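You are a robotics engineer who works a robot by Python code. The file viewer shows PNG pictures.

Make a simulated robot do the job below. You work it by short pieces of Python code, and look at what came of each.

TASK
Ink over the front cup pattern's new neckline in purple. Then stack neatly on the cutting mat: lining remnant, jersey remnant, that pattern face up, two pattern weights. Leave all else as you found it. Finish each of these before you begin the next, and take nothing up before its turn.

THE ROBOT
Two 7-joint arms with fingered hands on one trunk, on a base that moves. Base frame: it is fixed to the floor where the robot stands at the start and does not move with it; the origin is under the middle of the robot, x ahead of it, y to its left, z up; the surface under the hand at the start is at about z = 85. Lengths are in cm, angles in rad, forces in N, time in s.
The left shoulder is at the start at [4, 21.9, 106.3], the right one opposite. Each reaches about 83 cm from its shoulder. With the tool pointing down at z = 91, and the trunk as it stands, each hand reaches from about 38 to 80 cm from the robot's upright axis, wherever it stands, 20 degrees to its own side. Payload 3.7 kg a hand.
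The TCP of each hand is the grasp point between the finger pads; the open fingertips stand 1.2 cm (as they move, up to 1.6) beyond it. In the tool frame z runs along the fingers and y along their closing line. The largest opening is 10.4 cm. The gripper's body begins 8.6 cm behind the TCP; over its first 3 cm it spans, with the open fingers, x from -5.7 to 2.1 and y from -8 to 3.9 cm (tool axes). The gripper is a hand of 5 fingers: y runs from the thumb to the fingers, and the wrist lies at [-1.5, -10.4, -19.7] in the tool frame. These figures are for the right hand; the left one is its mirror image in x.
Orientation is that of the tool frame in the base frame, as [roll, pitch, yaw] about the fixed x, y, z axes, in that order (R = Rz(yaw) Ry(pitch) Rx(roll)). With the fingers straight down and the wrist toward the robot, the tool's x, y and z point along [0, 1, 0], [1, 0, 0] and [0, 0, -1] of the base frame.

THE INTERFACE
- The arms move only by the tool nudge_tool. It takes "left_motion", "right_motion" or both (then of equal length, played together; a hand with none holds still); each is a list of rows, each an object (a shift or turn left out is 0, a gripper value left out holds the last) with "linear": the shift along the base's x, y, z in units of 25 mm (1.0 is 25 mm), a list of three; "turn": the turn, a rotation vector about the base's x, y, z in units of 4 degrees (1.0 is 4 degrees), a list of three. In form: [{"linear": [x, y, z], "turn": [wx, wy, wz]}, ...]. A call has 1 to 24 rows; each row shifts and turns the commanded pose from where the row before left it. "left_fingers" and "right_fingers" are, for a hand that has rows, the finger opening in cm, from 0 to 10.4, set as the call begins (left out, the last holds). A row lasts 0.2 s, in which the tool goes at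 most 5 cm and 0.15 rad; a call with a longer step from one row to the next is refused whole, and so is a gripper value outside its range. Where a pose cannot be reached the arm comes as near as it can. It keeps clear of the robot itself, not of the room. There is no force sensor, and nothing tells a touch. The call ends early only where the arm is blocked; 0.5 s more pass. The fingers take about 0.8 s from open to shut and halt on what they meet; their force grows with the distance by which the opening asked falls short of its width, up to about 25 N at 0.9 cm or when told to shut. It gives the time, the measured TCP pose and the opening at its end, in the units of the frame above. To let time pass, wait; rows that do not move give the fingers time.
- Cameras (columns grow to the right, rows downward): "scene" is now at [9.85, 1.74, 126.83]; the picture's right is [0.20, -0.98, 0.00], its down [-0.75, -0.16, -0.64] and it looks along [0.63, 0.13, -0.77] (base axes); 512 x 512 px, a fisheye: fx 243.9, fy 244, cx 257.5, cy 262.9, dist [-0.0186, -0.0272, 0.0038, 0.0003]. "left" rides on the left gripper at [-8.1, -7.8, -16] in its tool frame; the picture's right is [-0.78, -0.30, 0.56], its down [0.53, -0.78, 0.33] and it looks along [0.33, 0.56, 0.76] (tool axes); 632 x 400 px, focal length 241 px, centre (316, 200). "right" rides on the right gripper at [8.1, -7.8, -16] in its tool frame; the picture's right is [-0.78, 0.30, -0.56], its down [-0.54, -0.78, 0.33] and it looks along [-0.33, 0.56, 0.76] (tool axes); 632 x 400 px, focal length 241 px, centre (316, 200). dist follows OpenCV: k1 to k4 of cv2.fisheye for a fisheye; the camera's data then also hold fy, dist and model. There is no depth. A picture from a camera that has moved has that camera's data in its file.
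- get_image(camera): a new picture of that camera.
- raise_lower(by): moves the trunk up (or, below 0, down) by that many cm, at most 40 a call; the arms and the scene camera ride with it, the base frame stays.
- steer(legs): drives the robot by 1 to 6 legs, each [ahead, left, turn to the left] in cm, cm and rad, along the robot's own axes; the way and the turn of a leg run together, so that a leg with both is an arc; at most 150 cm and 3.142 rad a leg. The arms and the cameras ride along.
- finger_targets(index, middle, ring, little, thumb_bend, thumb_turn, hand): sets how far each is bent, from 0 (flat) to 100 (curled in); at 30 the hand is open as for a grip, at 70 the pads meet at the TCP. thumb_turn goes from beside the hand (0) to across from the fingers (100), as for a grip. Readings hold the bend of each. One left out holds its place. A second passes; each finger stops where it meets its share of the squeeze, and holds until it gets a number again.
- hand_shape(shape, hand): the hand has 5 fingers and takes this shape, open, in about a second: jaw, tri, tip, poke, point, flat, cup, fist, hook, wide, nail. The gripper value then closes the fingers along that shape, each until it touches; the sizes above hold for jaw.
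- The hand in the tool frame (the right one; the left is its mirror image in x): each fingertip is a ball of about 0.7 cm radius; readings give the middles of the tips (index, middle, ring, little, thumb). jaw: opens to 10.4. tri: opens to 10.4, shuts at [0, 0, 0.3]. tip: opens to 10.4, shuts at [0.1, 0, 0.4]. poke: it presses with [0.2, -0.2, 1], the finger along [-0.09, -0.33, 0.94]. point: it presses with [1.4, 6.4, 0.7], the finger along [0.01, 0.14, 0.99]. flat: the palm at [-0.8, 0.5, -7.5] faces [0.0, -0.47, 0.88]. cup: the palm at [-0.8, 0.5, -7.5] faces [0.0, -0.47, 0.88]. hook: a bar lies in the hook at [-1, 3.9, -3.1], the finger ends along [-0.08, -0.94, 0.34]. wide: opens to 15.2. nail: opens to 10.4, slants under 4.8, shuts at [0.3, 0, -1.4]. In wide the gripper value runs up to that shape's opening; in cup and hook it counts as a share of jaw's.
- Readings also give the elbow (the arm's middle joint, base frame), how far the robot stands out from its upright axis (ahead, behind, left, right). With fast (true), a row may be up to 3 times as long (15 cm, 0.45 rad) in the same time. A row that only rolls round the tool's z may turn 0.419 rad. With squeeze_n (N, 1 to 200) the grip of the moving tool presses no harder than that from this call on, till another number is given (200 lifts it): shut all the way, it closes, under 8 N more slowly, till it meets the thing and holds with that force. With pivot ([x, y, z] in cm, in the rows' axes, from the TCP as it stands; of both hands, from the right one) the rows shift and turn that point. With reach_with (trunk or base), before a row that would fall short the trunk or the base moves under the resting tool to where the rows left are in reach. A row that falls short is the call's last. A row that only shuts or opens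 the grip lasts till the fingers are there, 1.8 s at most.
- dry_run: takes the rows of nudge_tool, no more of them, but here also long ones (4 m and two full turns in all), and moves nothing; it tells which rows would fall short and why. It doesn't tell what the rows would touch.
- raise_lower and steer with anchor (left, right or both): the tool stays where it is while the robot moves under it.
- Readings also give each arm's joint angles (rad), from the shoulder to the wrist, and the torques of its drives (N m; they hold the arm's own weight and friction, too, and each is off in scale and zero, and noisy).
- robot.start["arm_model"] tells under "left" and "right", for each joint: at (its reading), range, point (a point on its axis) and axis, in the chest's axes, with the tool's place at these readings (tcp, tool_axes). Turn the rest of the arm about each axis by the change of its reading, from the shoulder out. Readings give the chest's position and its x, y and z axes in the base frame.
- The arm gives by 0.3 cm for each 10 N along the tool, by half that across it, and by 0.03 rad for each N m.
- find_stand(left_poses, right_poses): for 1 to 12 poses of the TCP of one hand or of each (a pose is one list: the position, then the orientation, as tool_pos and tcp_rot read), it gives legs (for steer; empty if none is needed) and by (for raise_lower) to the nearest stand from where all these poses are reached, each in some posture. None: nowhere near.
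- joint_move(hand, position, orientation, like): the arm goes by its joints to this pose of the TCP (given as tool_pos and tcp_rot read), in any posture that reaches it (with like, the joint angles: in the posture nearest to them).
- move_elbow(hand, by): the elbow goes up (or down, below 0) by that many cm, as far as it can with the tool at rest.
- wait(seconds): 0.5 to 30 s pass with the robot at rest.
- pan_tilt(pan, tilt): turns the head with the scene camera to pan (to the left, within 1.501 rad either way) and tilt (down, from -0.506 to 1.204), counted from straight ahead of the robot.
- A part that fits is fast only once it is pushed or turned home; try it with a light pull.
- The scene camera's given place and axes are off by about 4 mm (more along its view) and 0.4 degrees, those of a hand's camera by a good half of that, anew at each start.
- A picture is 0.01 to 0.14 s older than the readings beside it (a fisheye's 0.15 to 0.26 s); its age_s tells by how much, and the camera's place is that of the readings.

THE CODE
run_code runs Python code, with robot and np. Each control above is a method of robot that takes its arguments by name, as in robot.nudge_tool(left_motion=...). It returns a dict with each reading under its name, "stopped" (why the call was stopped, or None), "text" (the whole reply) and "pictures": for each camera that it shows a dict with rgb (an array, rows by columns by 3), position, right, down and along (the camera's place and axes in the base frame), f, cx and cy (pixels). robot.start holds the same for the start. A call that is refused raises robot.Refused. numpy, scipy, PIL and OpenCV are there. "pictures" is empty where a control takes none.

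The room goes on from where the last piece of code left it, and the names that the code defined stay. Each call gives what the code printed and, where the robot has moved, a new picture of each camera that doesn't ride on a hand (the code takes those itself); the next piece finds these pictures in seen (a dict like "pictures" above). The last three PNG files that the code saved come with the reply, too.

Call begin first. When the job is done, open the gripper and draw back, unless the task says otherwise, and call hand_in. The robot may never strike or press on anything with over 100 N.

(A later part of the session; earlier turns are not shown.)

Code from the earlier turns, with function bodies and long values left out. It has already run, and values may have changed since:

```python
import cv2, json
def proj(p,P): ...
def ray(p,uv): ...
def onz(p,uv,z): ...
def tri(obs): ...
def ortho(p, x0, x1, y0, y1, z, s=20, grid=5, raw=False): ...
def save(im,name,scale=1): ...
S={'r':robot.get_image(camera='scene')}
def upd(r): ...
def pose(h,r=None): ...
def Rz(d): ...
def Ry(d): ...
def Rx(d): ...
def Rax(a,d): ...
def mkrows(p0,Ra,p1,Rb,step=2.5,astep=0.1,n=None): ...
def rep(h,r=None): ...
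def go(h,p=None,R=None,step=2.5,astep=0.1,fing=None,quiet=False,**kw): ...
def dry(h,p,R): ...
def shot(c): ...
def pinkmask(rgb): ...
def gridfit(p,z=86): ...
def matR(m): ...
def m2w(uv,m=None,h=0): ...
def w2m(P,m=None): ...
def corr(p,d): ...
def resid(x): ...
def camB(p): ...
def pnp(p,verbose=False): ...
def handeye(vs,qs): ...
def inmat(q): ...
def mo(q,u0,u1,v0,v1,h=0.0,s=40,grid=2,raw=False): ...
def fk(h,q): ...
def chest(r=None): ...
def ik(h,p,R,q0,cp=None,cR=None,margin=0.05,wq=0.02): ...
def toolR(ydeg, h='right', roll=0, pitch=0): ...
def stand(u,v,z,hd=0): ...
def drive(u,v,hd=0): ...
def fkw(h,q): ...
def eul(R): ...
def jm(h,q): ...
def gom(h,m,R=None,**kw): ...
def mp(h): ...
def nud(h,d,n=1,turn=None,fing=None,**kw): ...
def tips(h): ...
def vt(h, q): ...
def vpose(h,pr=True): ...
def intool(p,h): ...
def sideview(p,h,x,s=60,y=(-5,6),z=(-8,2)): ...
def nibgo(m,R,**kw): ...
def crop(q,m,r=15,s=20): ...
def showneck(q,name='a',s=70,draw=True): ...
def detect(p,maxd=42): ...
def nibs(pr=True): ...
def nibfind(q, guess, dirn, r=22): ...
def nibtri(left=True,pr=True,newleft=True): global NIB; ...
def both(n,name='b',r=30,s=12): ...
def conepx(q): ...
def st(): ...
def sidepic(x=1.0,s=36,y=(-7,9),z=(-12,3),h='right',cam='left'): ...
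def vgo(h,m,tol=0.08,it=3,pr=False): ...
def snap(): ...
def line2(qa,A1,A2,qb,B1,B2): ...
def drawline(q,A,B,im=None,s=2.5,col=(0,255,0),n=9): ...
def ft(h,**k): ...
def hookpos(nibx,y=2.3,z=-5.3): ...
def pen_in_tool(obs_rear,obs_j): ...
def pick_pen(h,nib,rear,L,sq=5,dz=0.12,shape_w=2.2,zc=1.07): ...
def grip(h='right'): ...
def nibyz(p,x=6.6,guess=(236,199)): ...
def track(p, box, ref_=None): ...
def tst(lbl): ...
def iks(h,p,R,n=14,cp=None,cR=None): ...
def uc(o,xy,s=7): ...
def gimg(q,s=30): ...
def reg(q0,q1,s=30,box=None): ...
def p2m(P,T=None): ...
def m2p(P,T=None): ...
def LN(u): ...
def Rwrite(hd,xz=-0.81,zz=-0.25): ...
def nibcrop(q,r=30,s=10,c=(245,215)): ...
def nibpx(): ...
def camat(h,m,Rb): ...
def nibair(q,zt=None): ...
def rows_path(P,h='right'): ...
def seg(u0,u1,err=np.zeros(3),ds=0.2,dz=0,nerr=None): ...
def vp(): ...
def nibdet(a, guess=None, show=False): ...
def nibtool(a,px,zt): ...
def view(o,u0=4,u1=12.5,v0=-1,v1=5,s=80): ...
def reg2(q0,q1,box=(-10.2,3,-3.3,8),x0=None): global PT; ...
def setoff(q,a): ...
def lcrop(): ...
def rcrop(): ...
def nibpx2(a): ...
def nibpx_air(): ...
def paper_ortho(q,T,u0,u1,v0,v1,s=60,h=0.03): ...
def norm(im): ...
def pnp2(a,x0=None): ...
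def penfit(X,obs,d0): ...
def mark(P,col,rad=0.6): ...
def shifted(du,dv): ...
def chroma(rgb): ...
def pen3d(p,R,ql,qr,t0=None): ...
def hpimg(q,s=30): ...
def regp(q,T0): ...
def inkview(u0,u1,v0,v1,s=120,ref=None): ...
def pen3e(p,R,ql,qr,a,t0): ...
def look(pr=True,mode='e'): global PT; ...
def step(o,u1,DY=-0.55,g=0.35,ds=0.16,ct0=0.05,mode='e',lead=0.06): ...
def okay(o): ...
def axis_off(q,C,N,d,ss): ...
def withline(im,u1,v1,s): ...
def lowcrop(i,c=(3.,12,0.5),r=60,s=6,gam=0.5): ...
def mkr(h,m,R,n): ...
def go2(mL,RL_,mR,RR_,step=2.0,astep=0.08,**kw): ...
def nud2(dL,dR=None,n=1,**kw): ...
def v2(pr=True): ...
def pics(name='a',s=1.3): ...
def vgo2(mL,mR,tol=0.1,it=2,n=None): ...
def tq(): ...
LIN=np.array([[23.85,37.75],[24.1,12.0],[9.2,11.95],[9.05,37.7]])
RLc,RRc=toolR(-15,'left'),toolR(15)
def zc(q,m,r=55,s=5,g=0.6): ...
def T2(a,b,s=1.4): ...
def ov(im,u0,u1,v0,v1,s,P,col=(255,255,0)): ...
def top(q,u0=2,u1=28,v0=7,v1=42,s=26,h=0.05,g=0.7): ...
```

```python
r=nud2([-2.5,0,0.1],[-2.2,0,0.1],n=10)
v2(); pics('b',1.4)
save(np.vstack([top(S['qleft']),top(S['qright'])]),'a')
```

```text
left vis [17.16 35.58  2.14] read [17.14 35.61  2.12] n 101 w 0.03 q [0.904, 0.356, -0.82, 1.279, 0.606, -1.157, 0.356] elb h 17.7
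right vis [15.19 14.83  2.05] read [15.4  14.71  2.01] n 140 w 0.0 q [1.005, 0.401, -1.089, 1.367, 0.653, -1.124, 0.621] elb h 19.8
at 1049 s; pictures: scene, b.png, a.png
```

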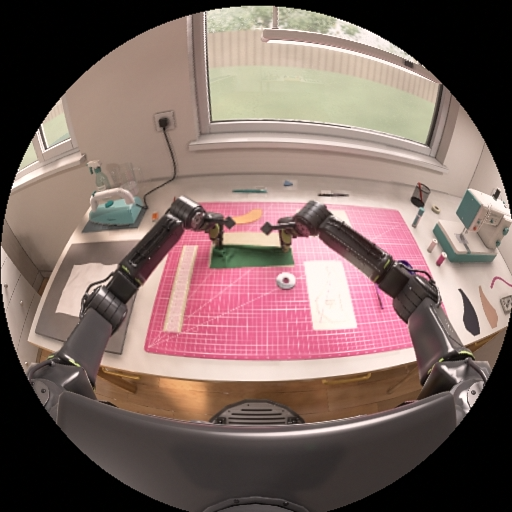

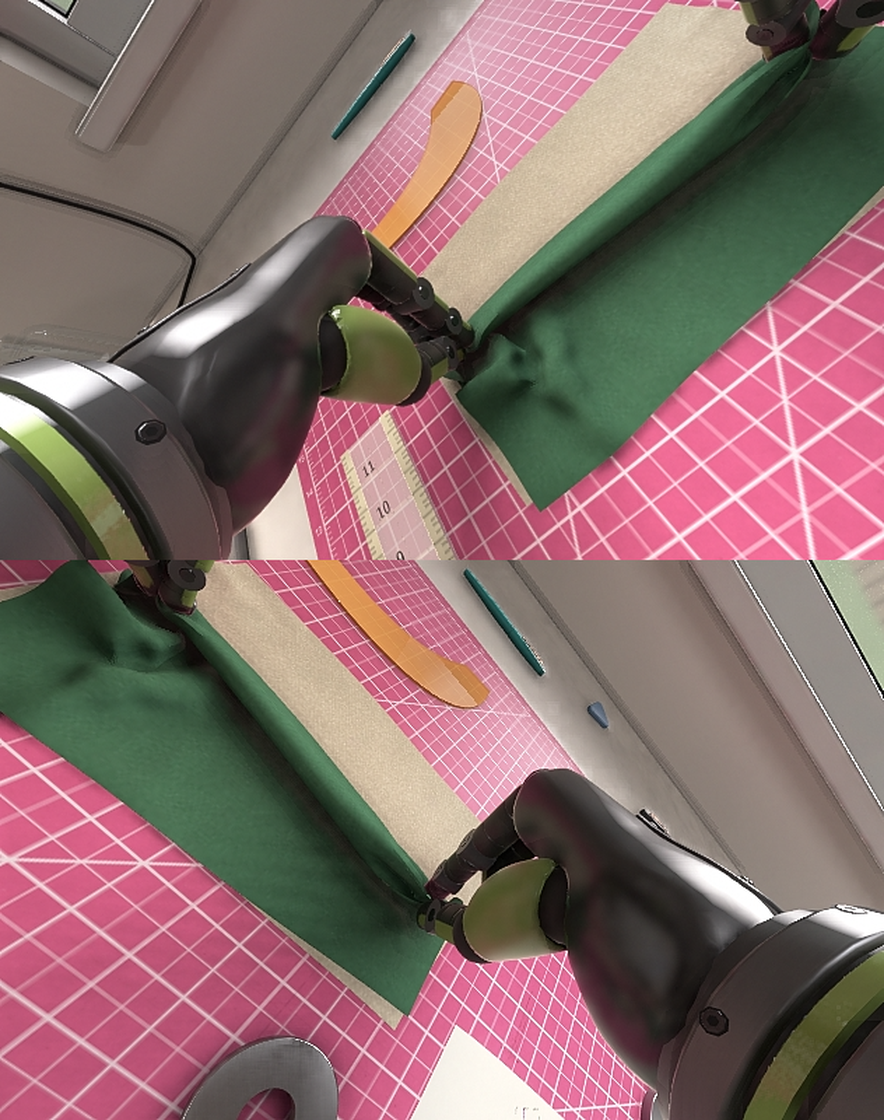

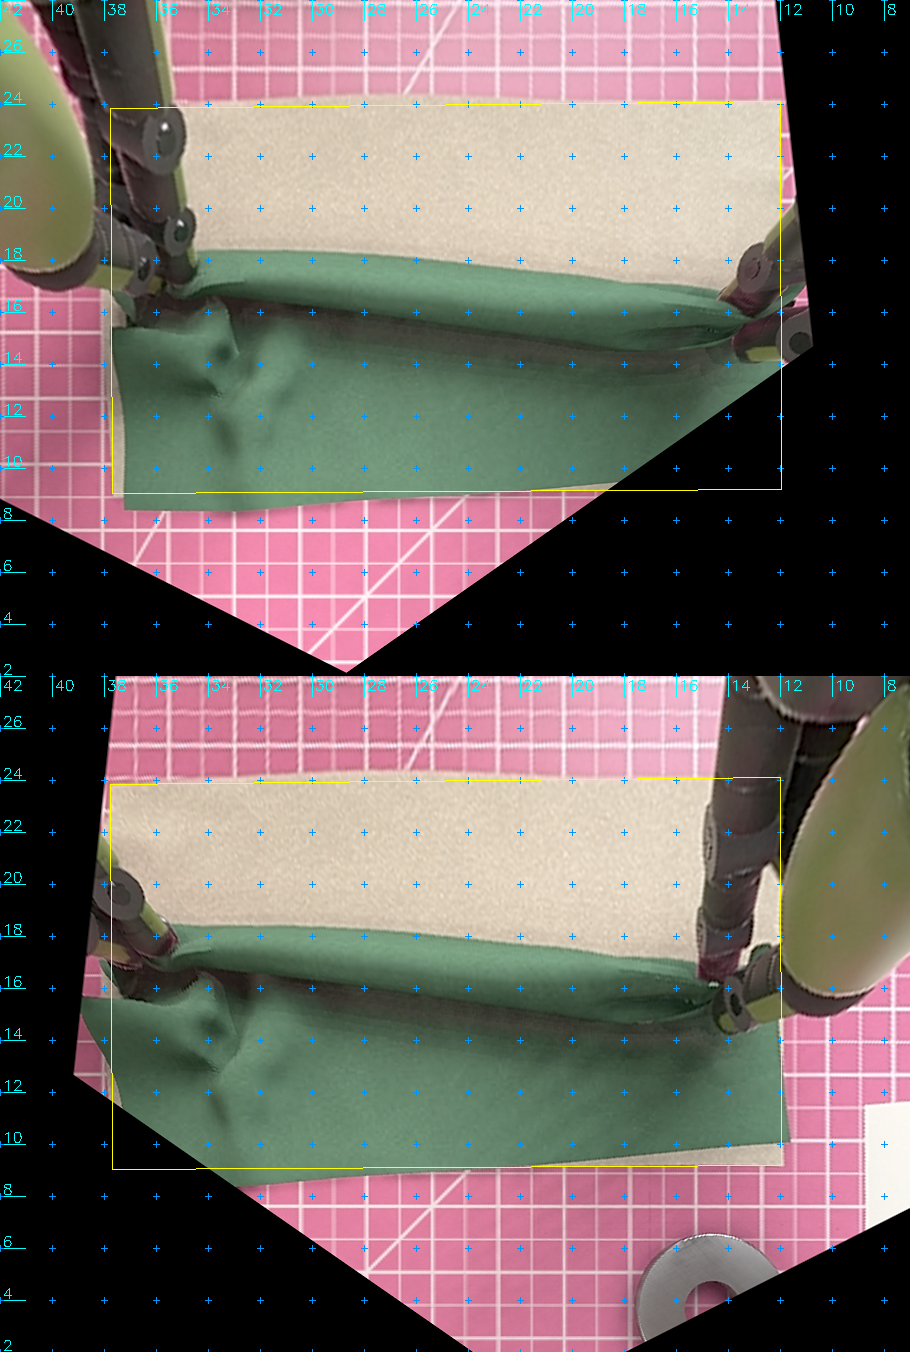

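```python
save(np.vstack([np.hstack([zc(S['qleft'],(17,32,1),r=60,s=6,g=0.5),zc(S['qright'],(17,33,1),r=60,s=6,g=0.5)]),np.hstack([zc(S['qleft'],(16,17,1),r=60,s=6,g=0.5),zc(S['qright'],(16,18,1),r=60,s=6,g=0.5)])]),'a')
print(S['qleft']['mp'],S['qright']['mp']); print(tips('left').round(2),tips('right').round(2))
```

```text
[ 7.49369088 29.69580886 17.96762165] [ 5.58154014 20.29072938 17.7573665 ]
[[16.88 34.61  1.83]
 [17.14 36.59  1.82]
 [17.28 38.21  8.71]
 [17.47 39.36  9.21]
 [16.69 35.62  1.92]] [[15.86 15.03  1.62]
 [15.49 13.79  7.74]
 [15.64 12.19  8.62]
 [15.83 11.02  9.11]
 [14.55 14.42  1.74]]
at 1049 s; pictures: a.png
```

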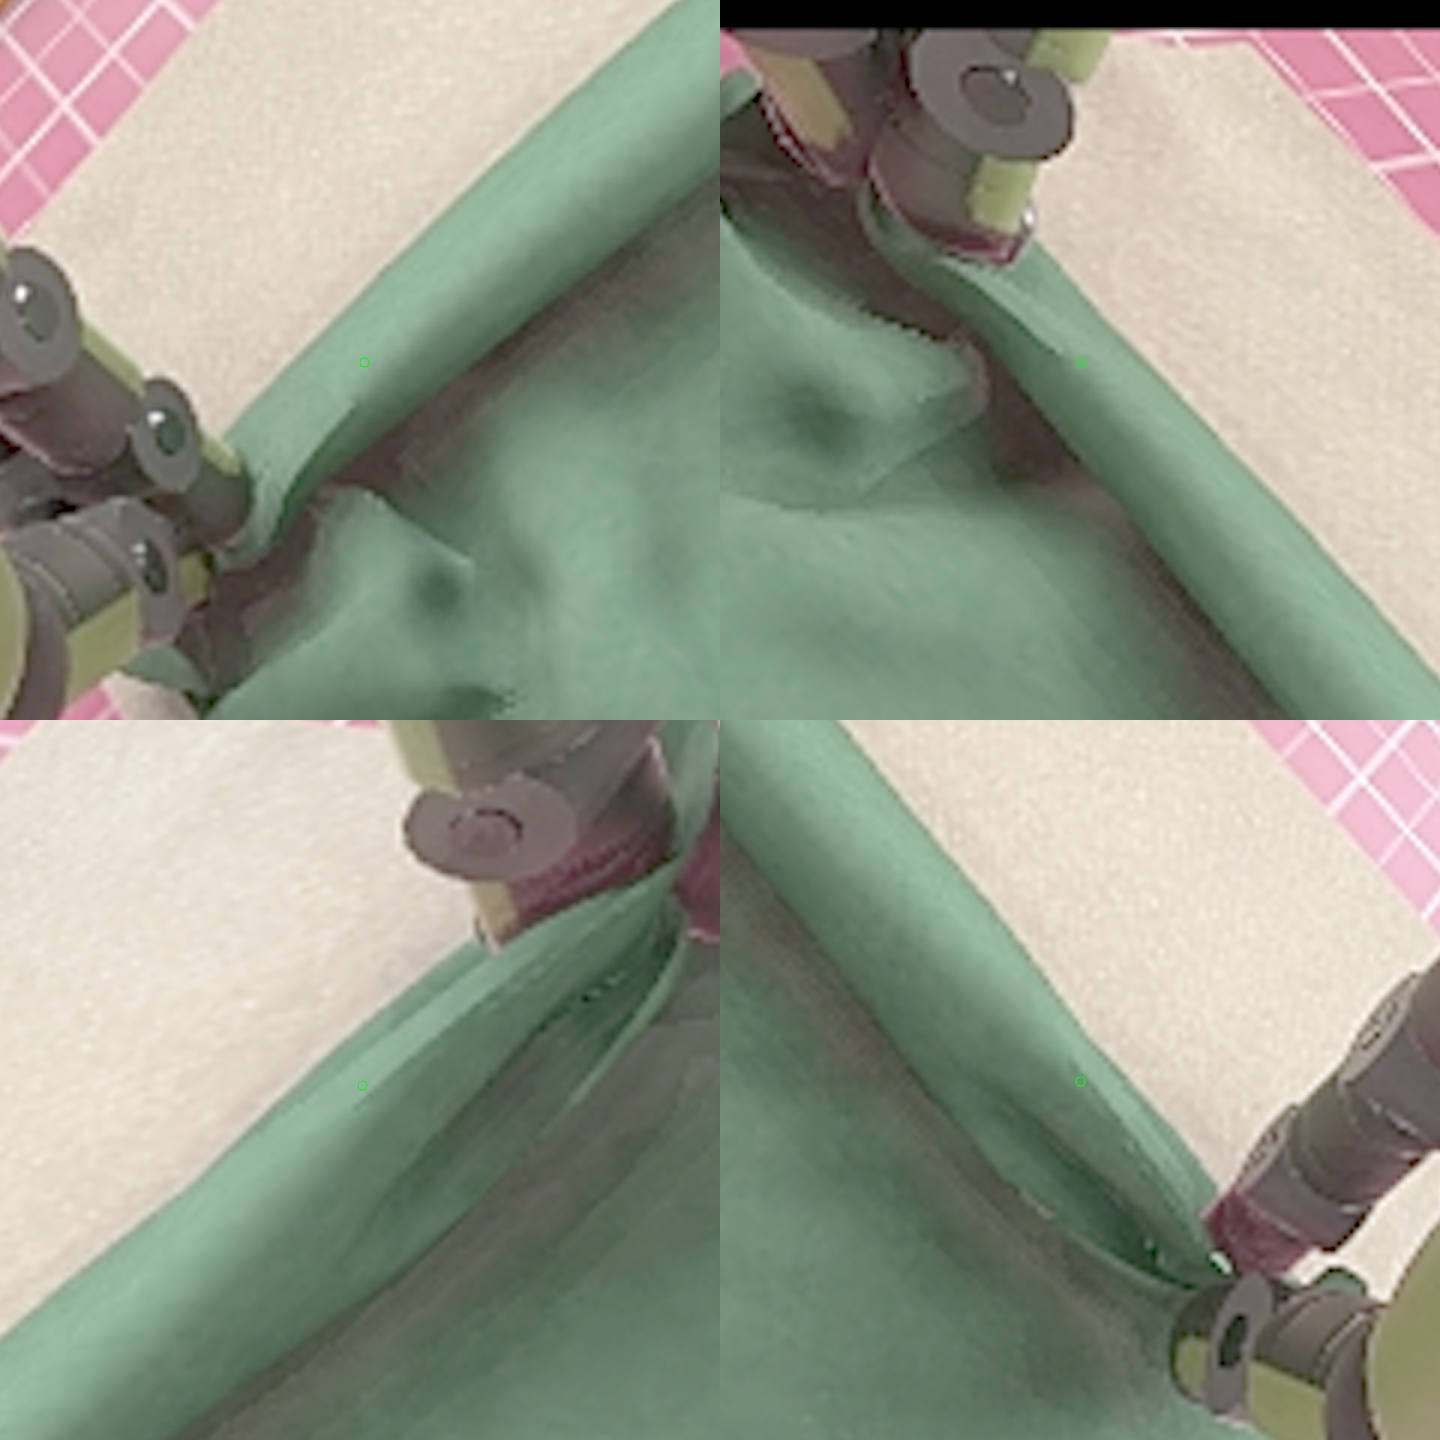

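```python
r=go2((18.5,35.7,3.0),RLc,(16.5,14.6,2.9),RRc,step=0.3)
r=go2((20.5,35.75,2.6),RLc,(18.3,14.55,2.5),RRc,step=0.3)
r=go2((20.6,35.7,1.5),RLc,(18.4,14.55,1.5),RRc,step=0.3)
v2(); pics('b',1.4)
save(np.vstack([top(S['qleft']),top(S['qright'])]),'a')
```

```text
left vis [20.49 35.64  1.52] read [20.4  35.82  1.47] n 113 w 0.03 q [0.967, 0.281, -0.812, 1.065, 0.635, -1.066, 0.26] elb h 18.9
right vis [18.15 14.73  1.44] read [18.31 14.75  1.46] n 138 w 0.0 q [1.037, 0.337, -1.079, 1.194, 0.679, -1.052, 0.534] elb h 20.7
at 1054 s; pictures: scene, b.png, a.png
```

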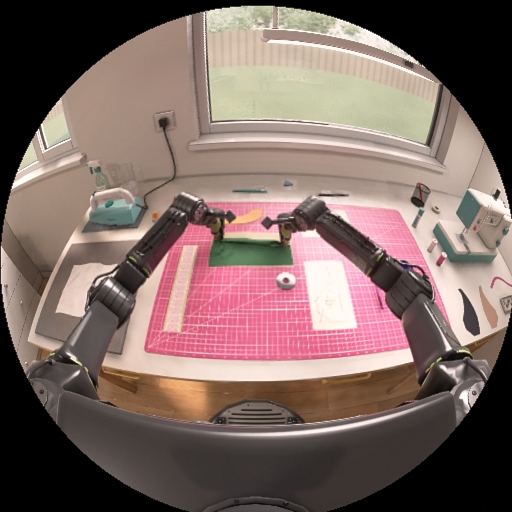

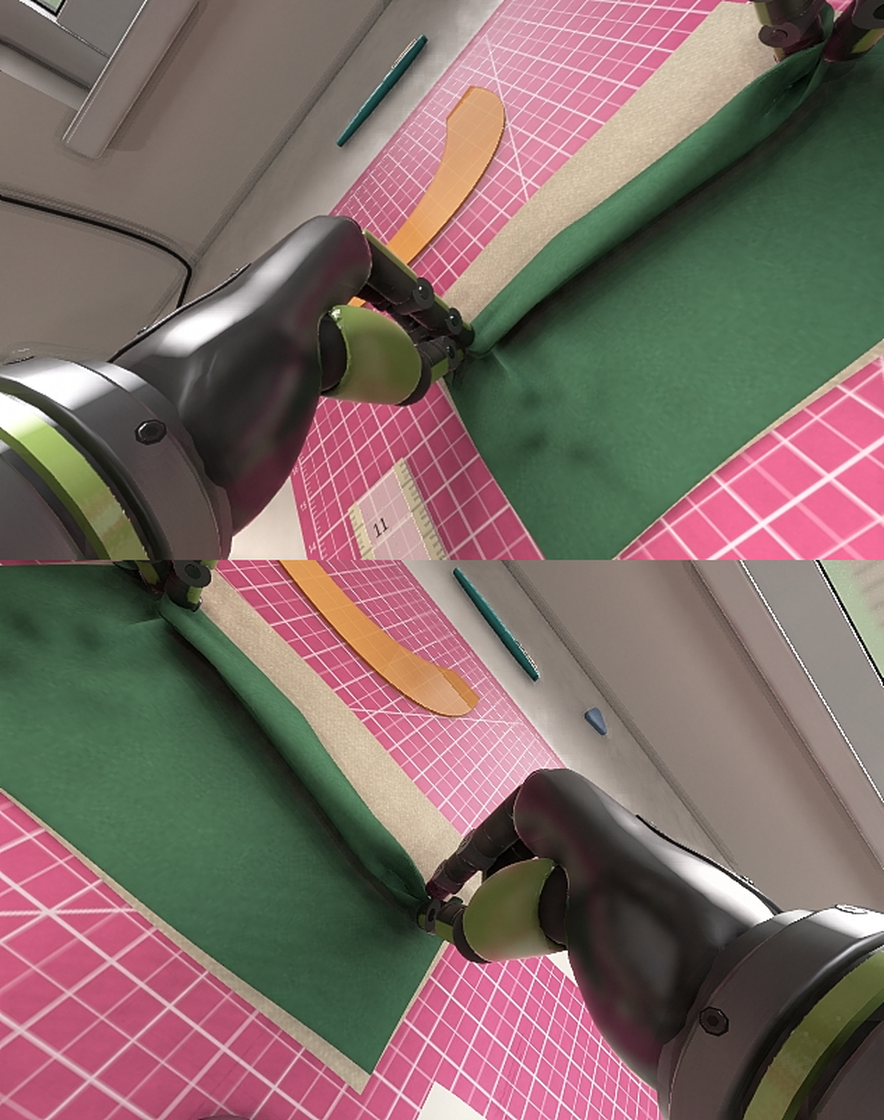

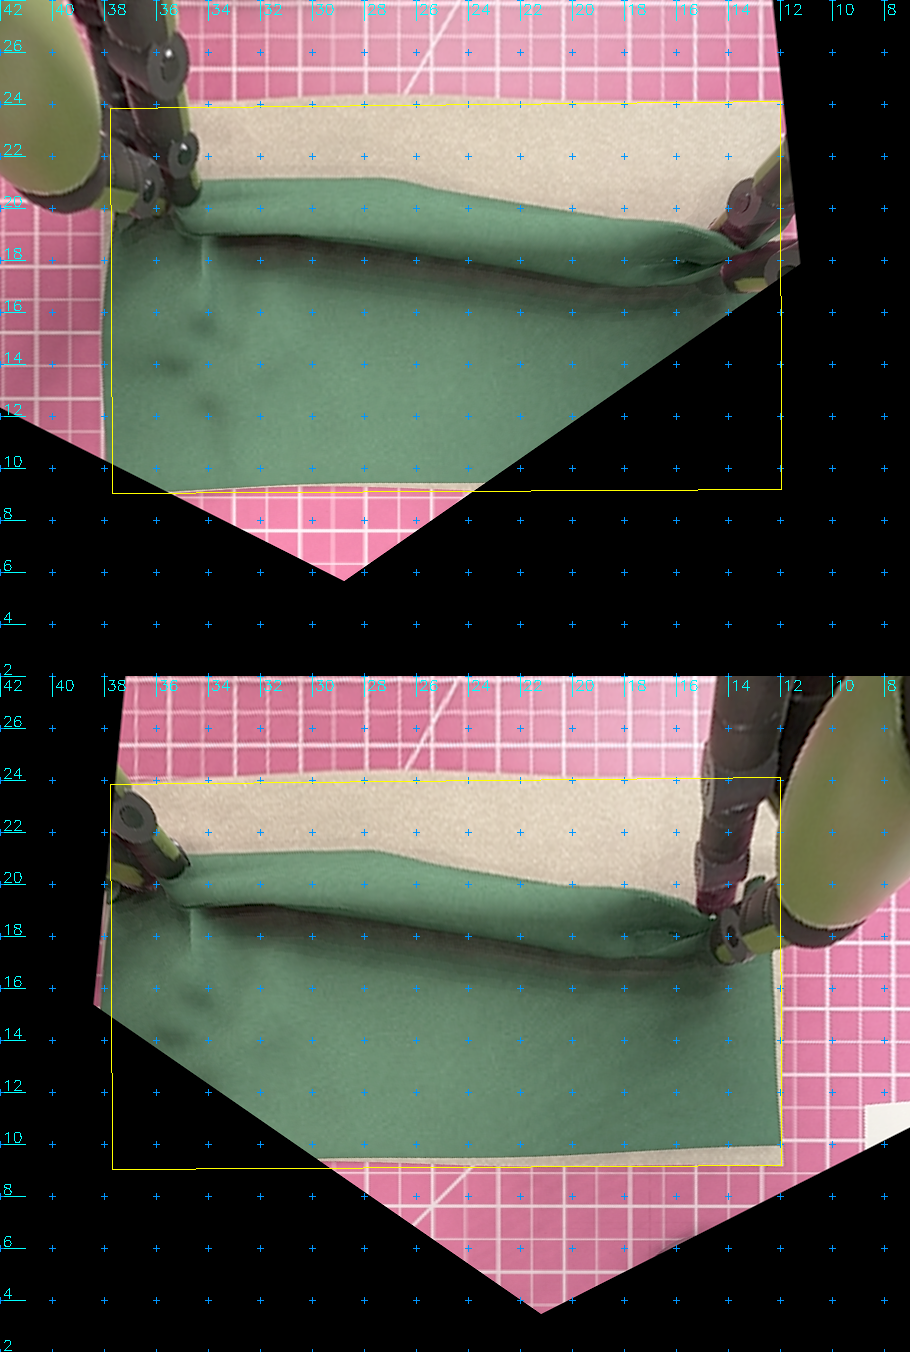

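```python
nud2([0,0,-0.33],[0,0,-0.28],n=3); v2()
for k in range(1,6):
    nud2([0.22,0,0],[0.5,0,0],n=2,left_fingers=0.42*k,right_fingers=1.0*k)
    print(k,tips('left')[[0,1,4]].round(2).tolist(),tips('right')[[0,4]].round(2).tolist())
v2(); pics('b',1.4)
save(np.vstack([top(S['qleft']),top(S['qright'])]),'a')
```

```text
left vis [20.59 35.63  1.15] read [20.65 35.59  1.05] n 112 w 0.03 q [0.969, 0.274, -0.815, 1.049, 0.628, -1.059, 0.257] elb h 19.0
right vis [18.17 14.74  1.27] read [18.2  14.73  1.39] n 132 w 0.0 q [1.033, 0.335, -1.08, 1.192, 0.675, -1.049, 0.536] elb h 20.5
1 [[21.06, 34.77, 0.78], [21.49, 36.46, 0.94], [20.39, 35.72, 1.01]] [[19.89, 15.09, 0.92], [17.5, 14.39, 0.99]]
2 [[21.79, 34.56, 0.84], [22.2, 36.3, 0.85], [19.85, 35.97, 0.86]] [[20.86, 15.12, 0.87], [17.59, 14.25, 0.91]]
3 [[22.33, 34.63, 0.75], [22.37, 36.38, 0.8], [19.91, 36.03, 0.96]] [[21.88, 15.31, 0.88], [17.51, 14.17, 0.99]]
4 [[22.6, 34.57, 0.81], [23.0, 36.27, 0.82], [19.83, 36.34, 0.96]] [[22.88, 15.48, 0.96], [17.54, 14.04, 1.05]]
5 [[23.27, 34.5, 0.91], [23.48, 36.34, 0.93], [19.83, 36.3, 0.93]] [[23.81, 15.54, 0.82], [17.57, 14.02, 0.83]]
left vis [21.6  35.77  1.08] read [21.59 35.86  1.28] n 95 w 2.16 q [0.995, 0.25, -0.812, 0.974, 0.642, -1.033, 0.222] elb h 19.6
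right vis [20.59 14.79  1.17] read [20.76 14.8   1.13] n 101 w 4.74 q [1.073, 0.269, -1.07, 1.03, 0.712, -0.995, 0.452] elb h 21.5
at 1062 s; pictures: scene, b.png, a.png
```

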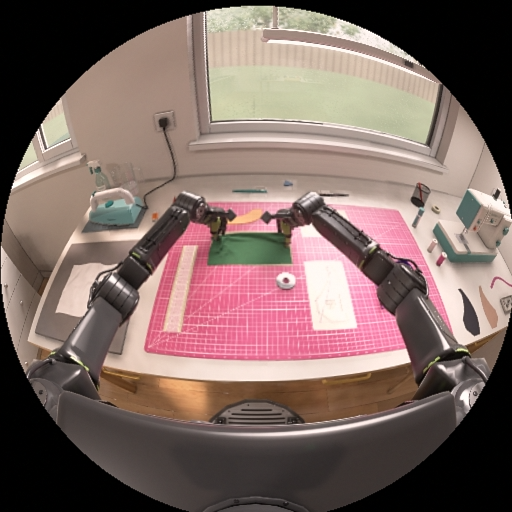

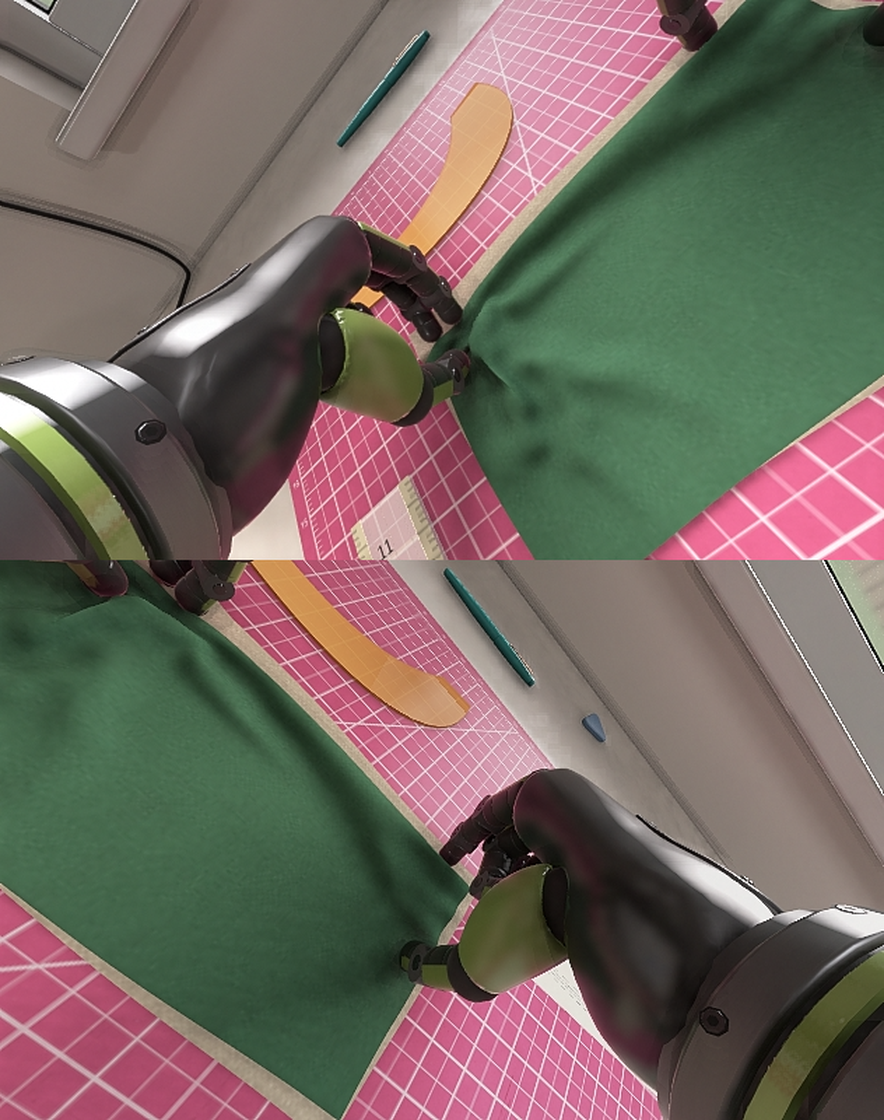

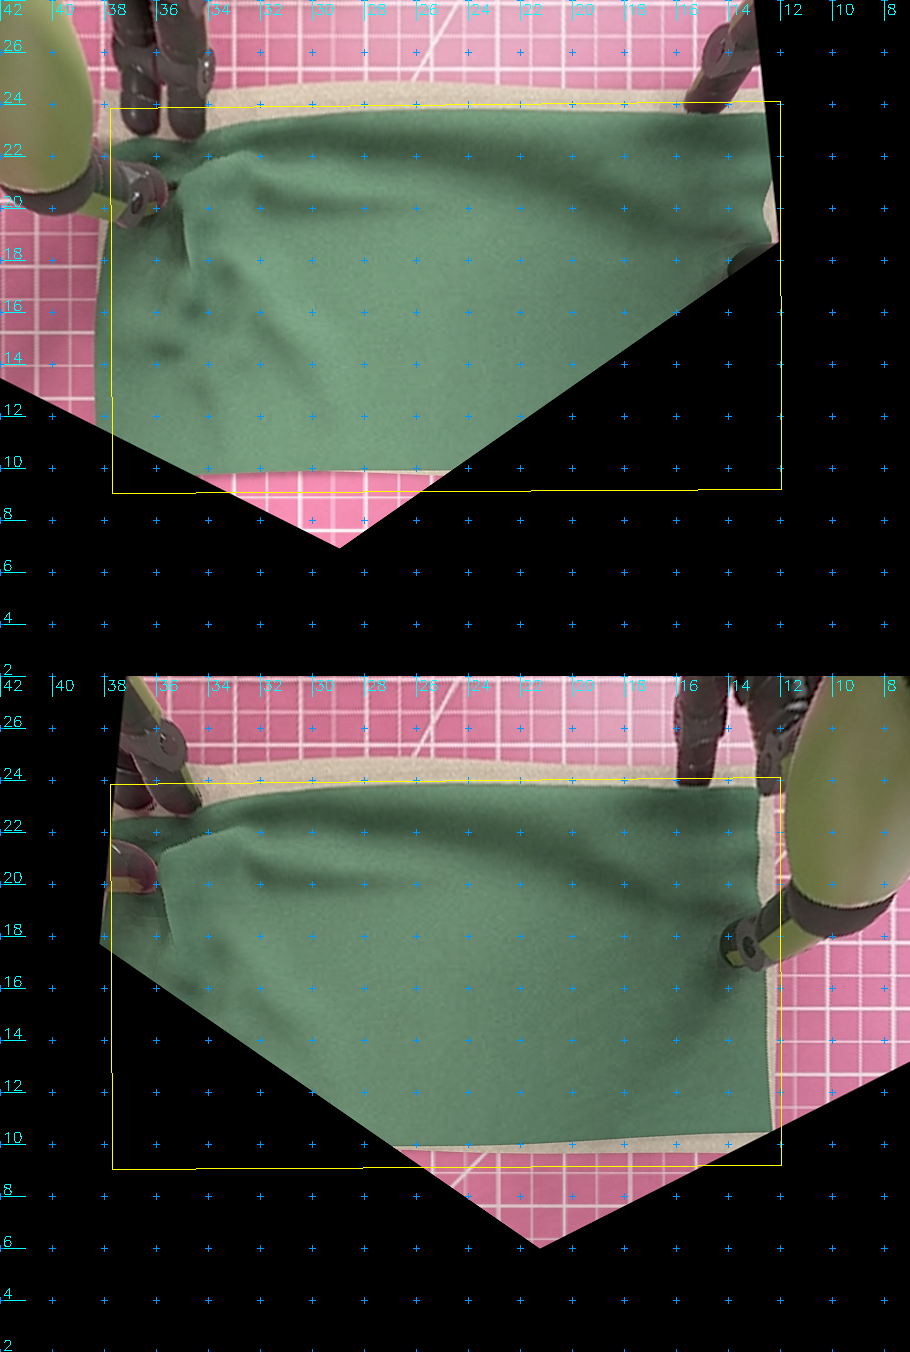

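```python
nud2([0,0,1.5],n=4); nud2([-4,0,8],n=6)
v2(); pics('b',1.4)
save(np.vstack([top(S['qleft']),top(S['qright'])]),'a')
```

```text
left vis [17.57 35.78 10.54] read [17.5  35.79 10.7 ] n 143 w 1.94 q [1.037, 0.375, -0.791, 1.356, 0.681, -1.332, 0.365] elb h 21.1
right vis [16.61 14.75 10.68] read [16.68 14.71 10.59] n 171 w 4.76 q [1.154, 0.398, -1.038, 1.391, 0.757, -1.274, 0.583] elb h 23.8
at 1065 s; pictures: scene, b.png, a.png
```

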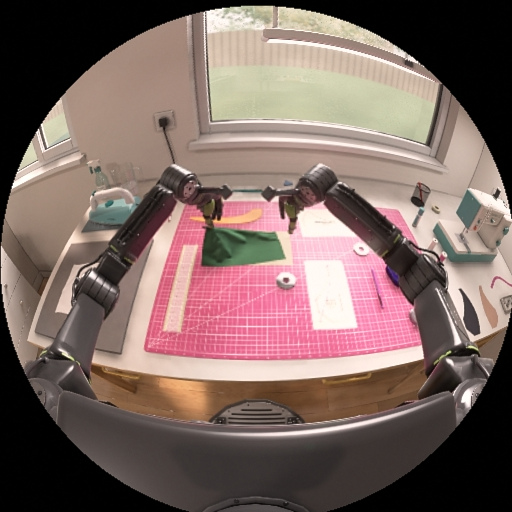

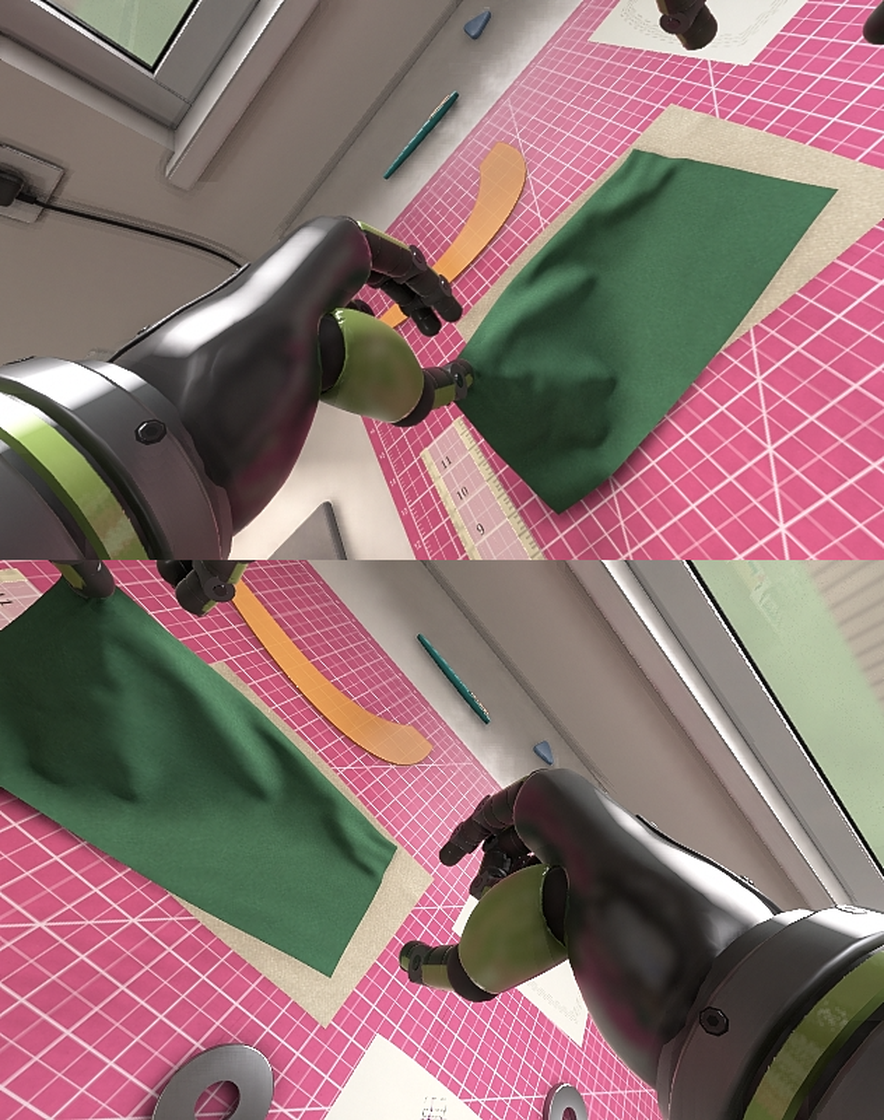

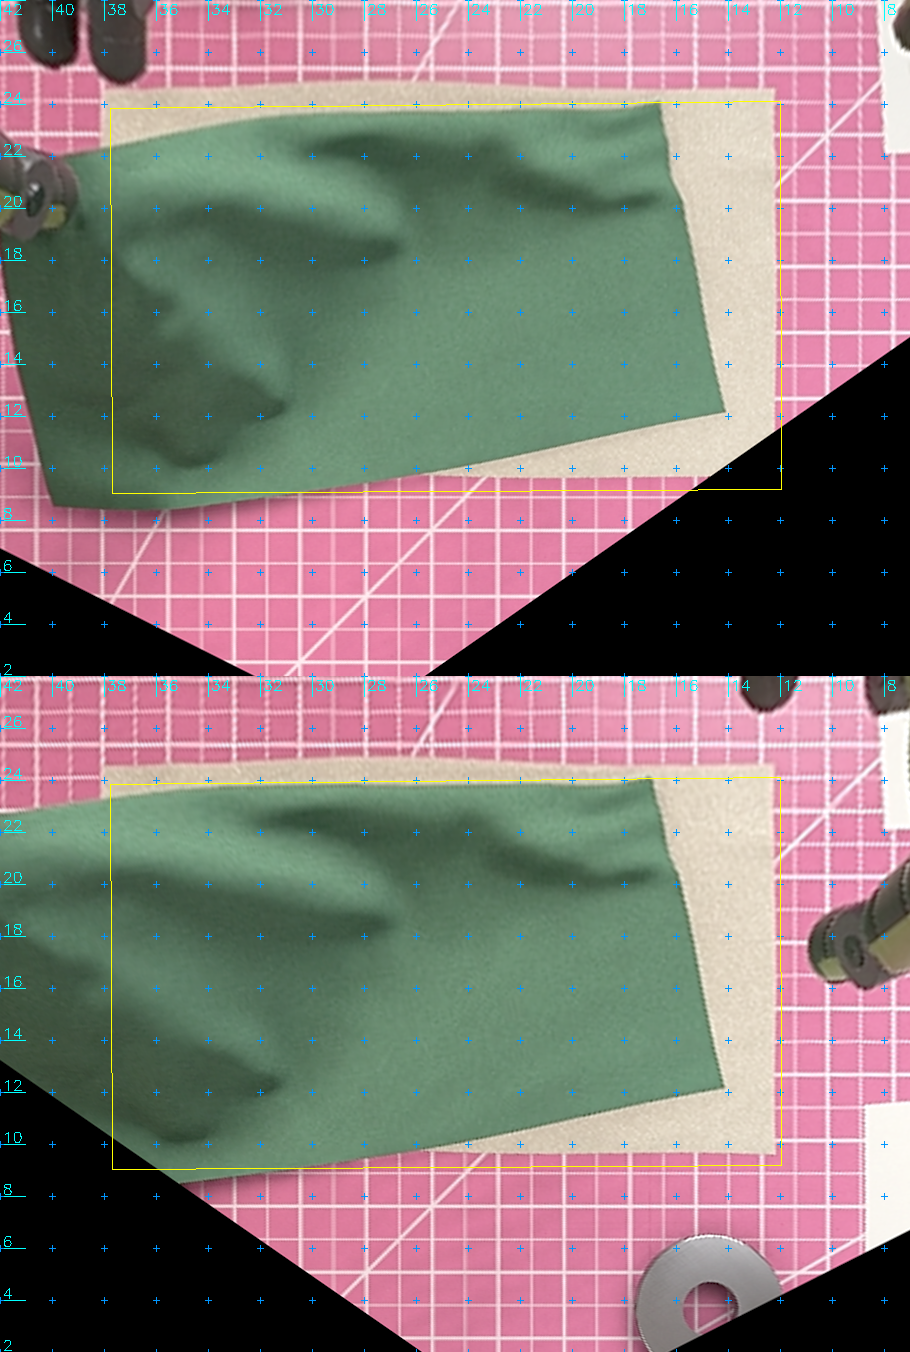

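```python
t=tips('left'); print(t.round(2), S['r']['left_bend'])
save(np.hstack([zc(S['qleft'],t[4],r=40,s=9,g=0.5),zc(S['qright'],t[4],r=40,s=9,g=0.5)]),'a')
sc=shot('scene'); save(sc['rgb'][190:290,180:310],'b',8)
```

```text
[[19.02 34.57 10.28]
 [19.35 36.1  10.27]
 [17.43 38.43 16.18]
 [17.61 39.49 16.92]
 [15.81 36.25 10.37]] [62.0, 62.0, 95.0, 96.0, 63.0, 100.0]
at 1065 s; pictures: a.png, b.png
```

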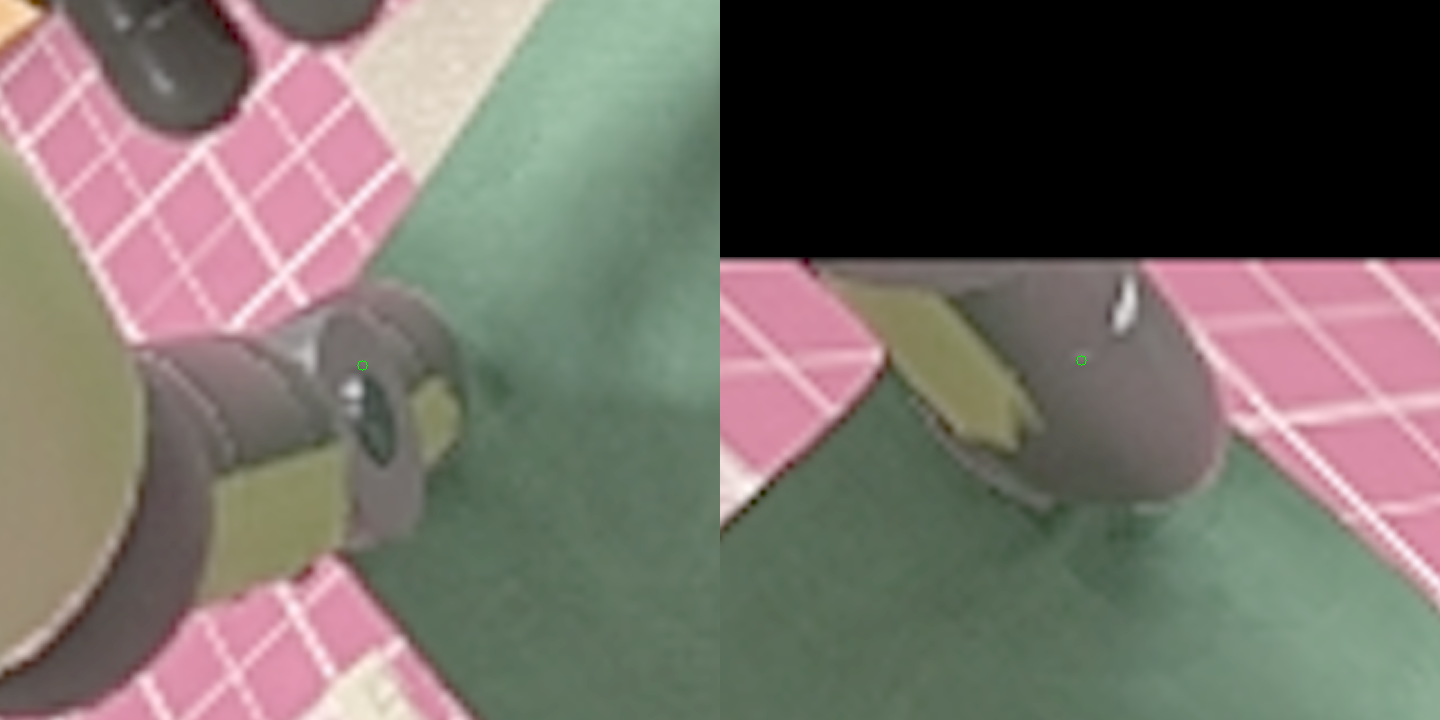

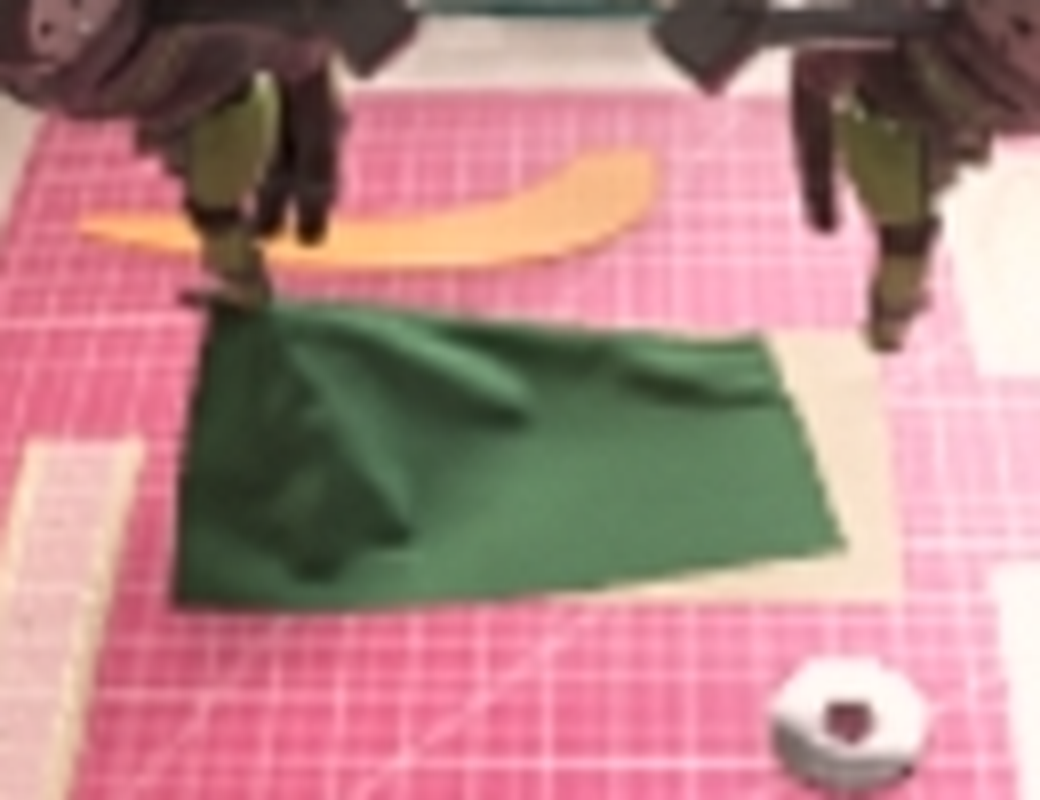

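```python
gom('right',(20,3,5),toolR(35),step=1.5); p,R=vpose('right'); q=S['qright']; print(q['mp'])
save(q['rgb'],'b',1.6)
save(zc(q,(20,16,0),r=70,s=7,g=0.5),'a')
```

```text
right [76.0, 14.27, 90.59] [-3.138, -0.002, 1.976] w 4.76 q [1.101, 0.517, -0.935, 1.035, 1.194, -1.045, -0.279] elb [37.46, 5.89, 108.92] stop None
  err [ 0.09 -0.04  0.15] 0.24
vis [19.88   3.089  5.166] n 210 read [20.09  2.98  5.15] rot [0.1  0.08 0.01]
[ 9.07343918  4.93368184 20.93234561]
at 1067 s; pictures: scene, b.png, a.png
```

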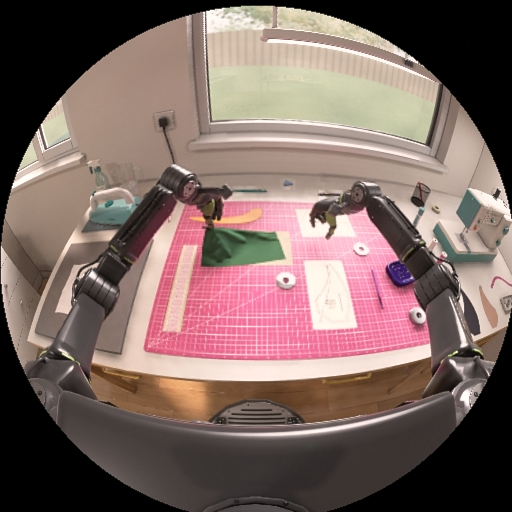

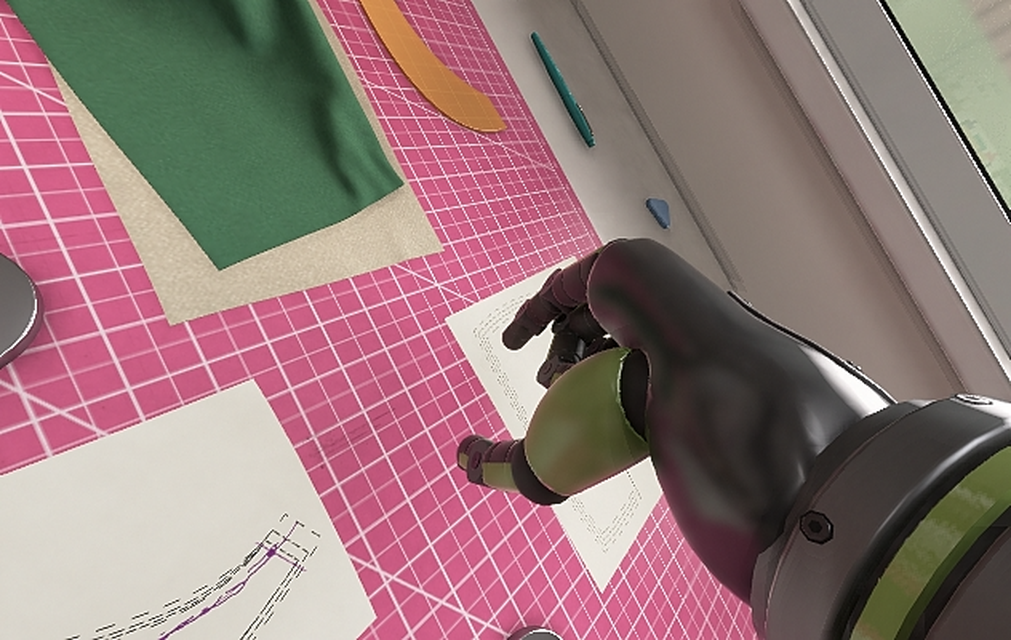

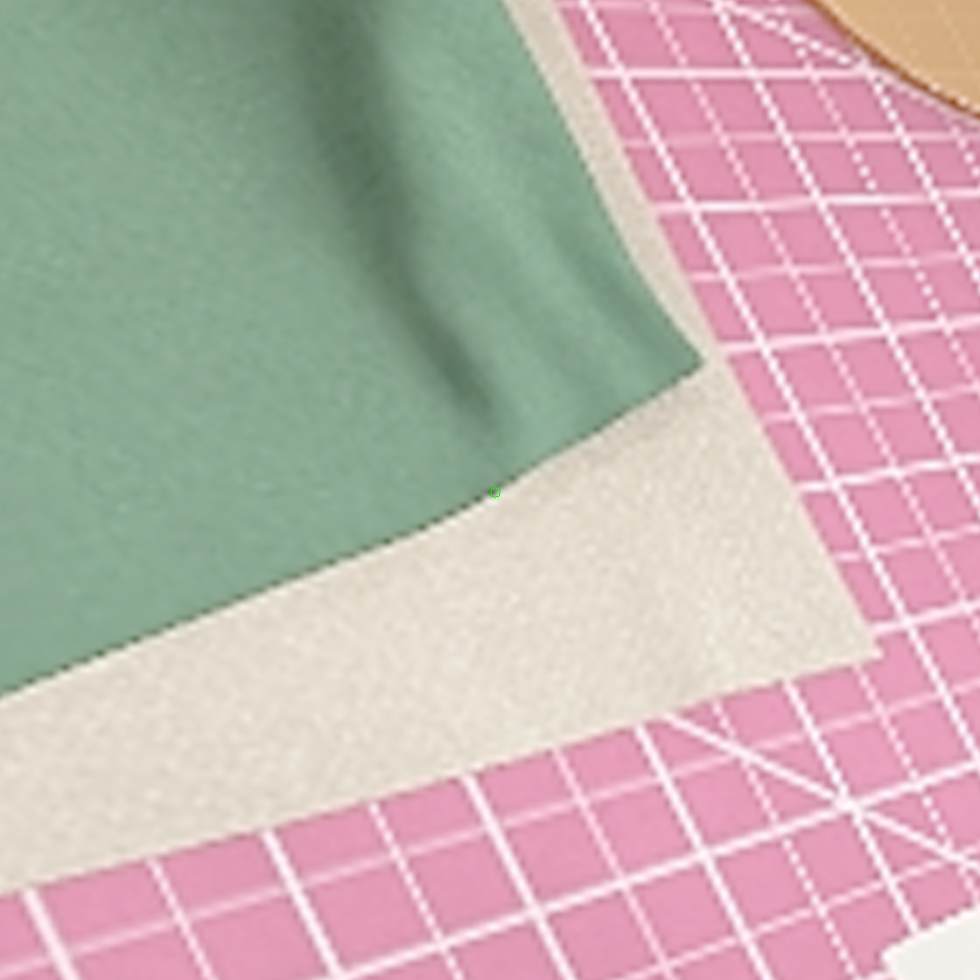

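```python
nud('left',[1.0,0.8,-5],n=12)
gom('right',(16.5,17.3,5),toolR(15),step=1.5,fing=3.0)
vgo('right',(16.5,17.3,1.6),tol=0.1,it=2); print(tips('right').round(2))
v2(); save(np.vstack([top(S['qleft']),top(S['qright'])]),'a')
```

```text
right [75.42, 28.97, 90.38] [3.14, 0.002, 1.632] w 3.17 q [1.079, 0.326, -1.079, 1.312, 0.672, -1.187, 0.611] elb [40.28, 10.96, 106.8] stop None
  err [ 0.   -0.06 -0.06] 0.36
vis [16.545 17.257  1.644] n 124 read [16.63 17.18  1.69] rot [-0.07 -0.1  -0.  ]
[[18.85 17.78  1.3 ]
 [16.42 16.17  6.43]
 [16.58 14.56  7.22]
 [16.8  13.41  7.84]
 [14.43 16.61  1.44]]
left vis [18.57 36.63  5.53] read [18.54 36.75  5.57] n 94 w 1.94 q [0.974, 0.361, -0.801, 1.255, 0.654, -1.201, 0.318] elb h 19.5
right vis [16.55 17.26  1.64] read [16.63 17.18  1.69] n 124 w 3.17 q [1.035, 0.314, -1.108, 1.255, 0.644, -1.101, 0.613] elb h 20.2
at 1076 s; pictures: scene, a.png
```

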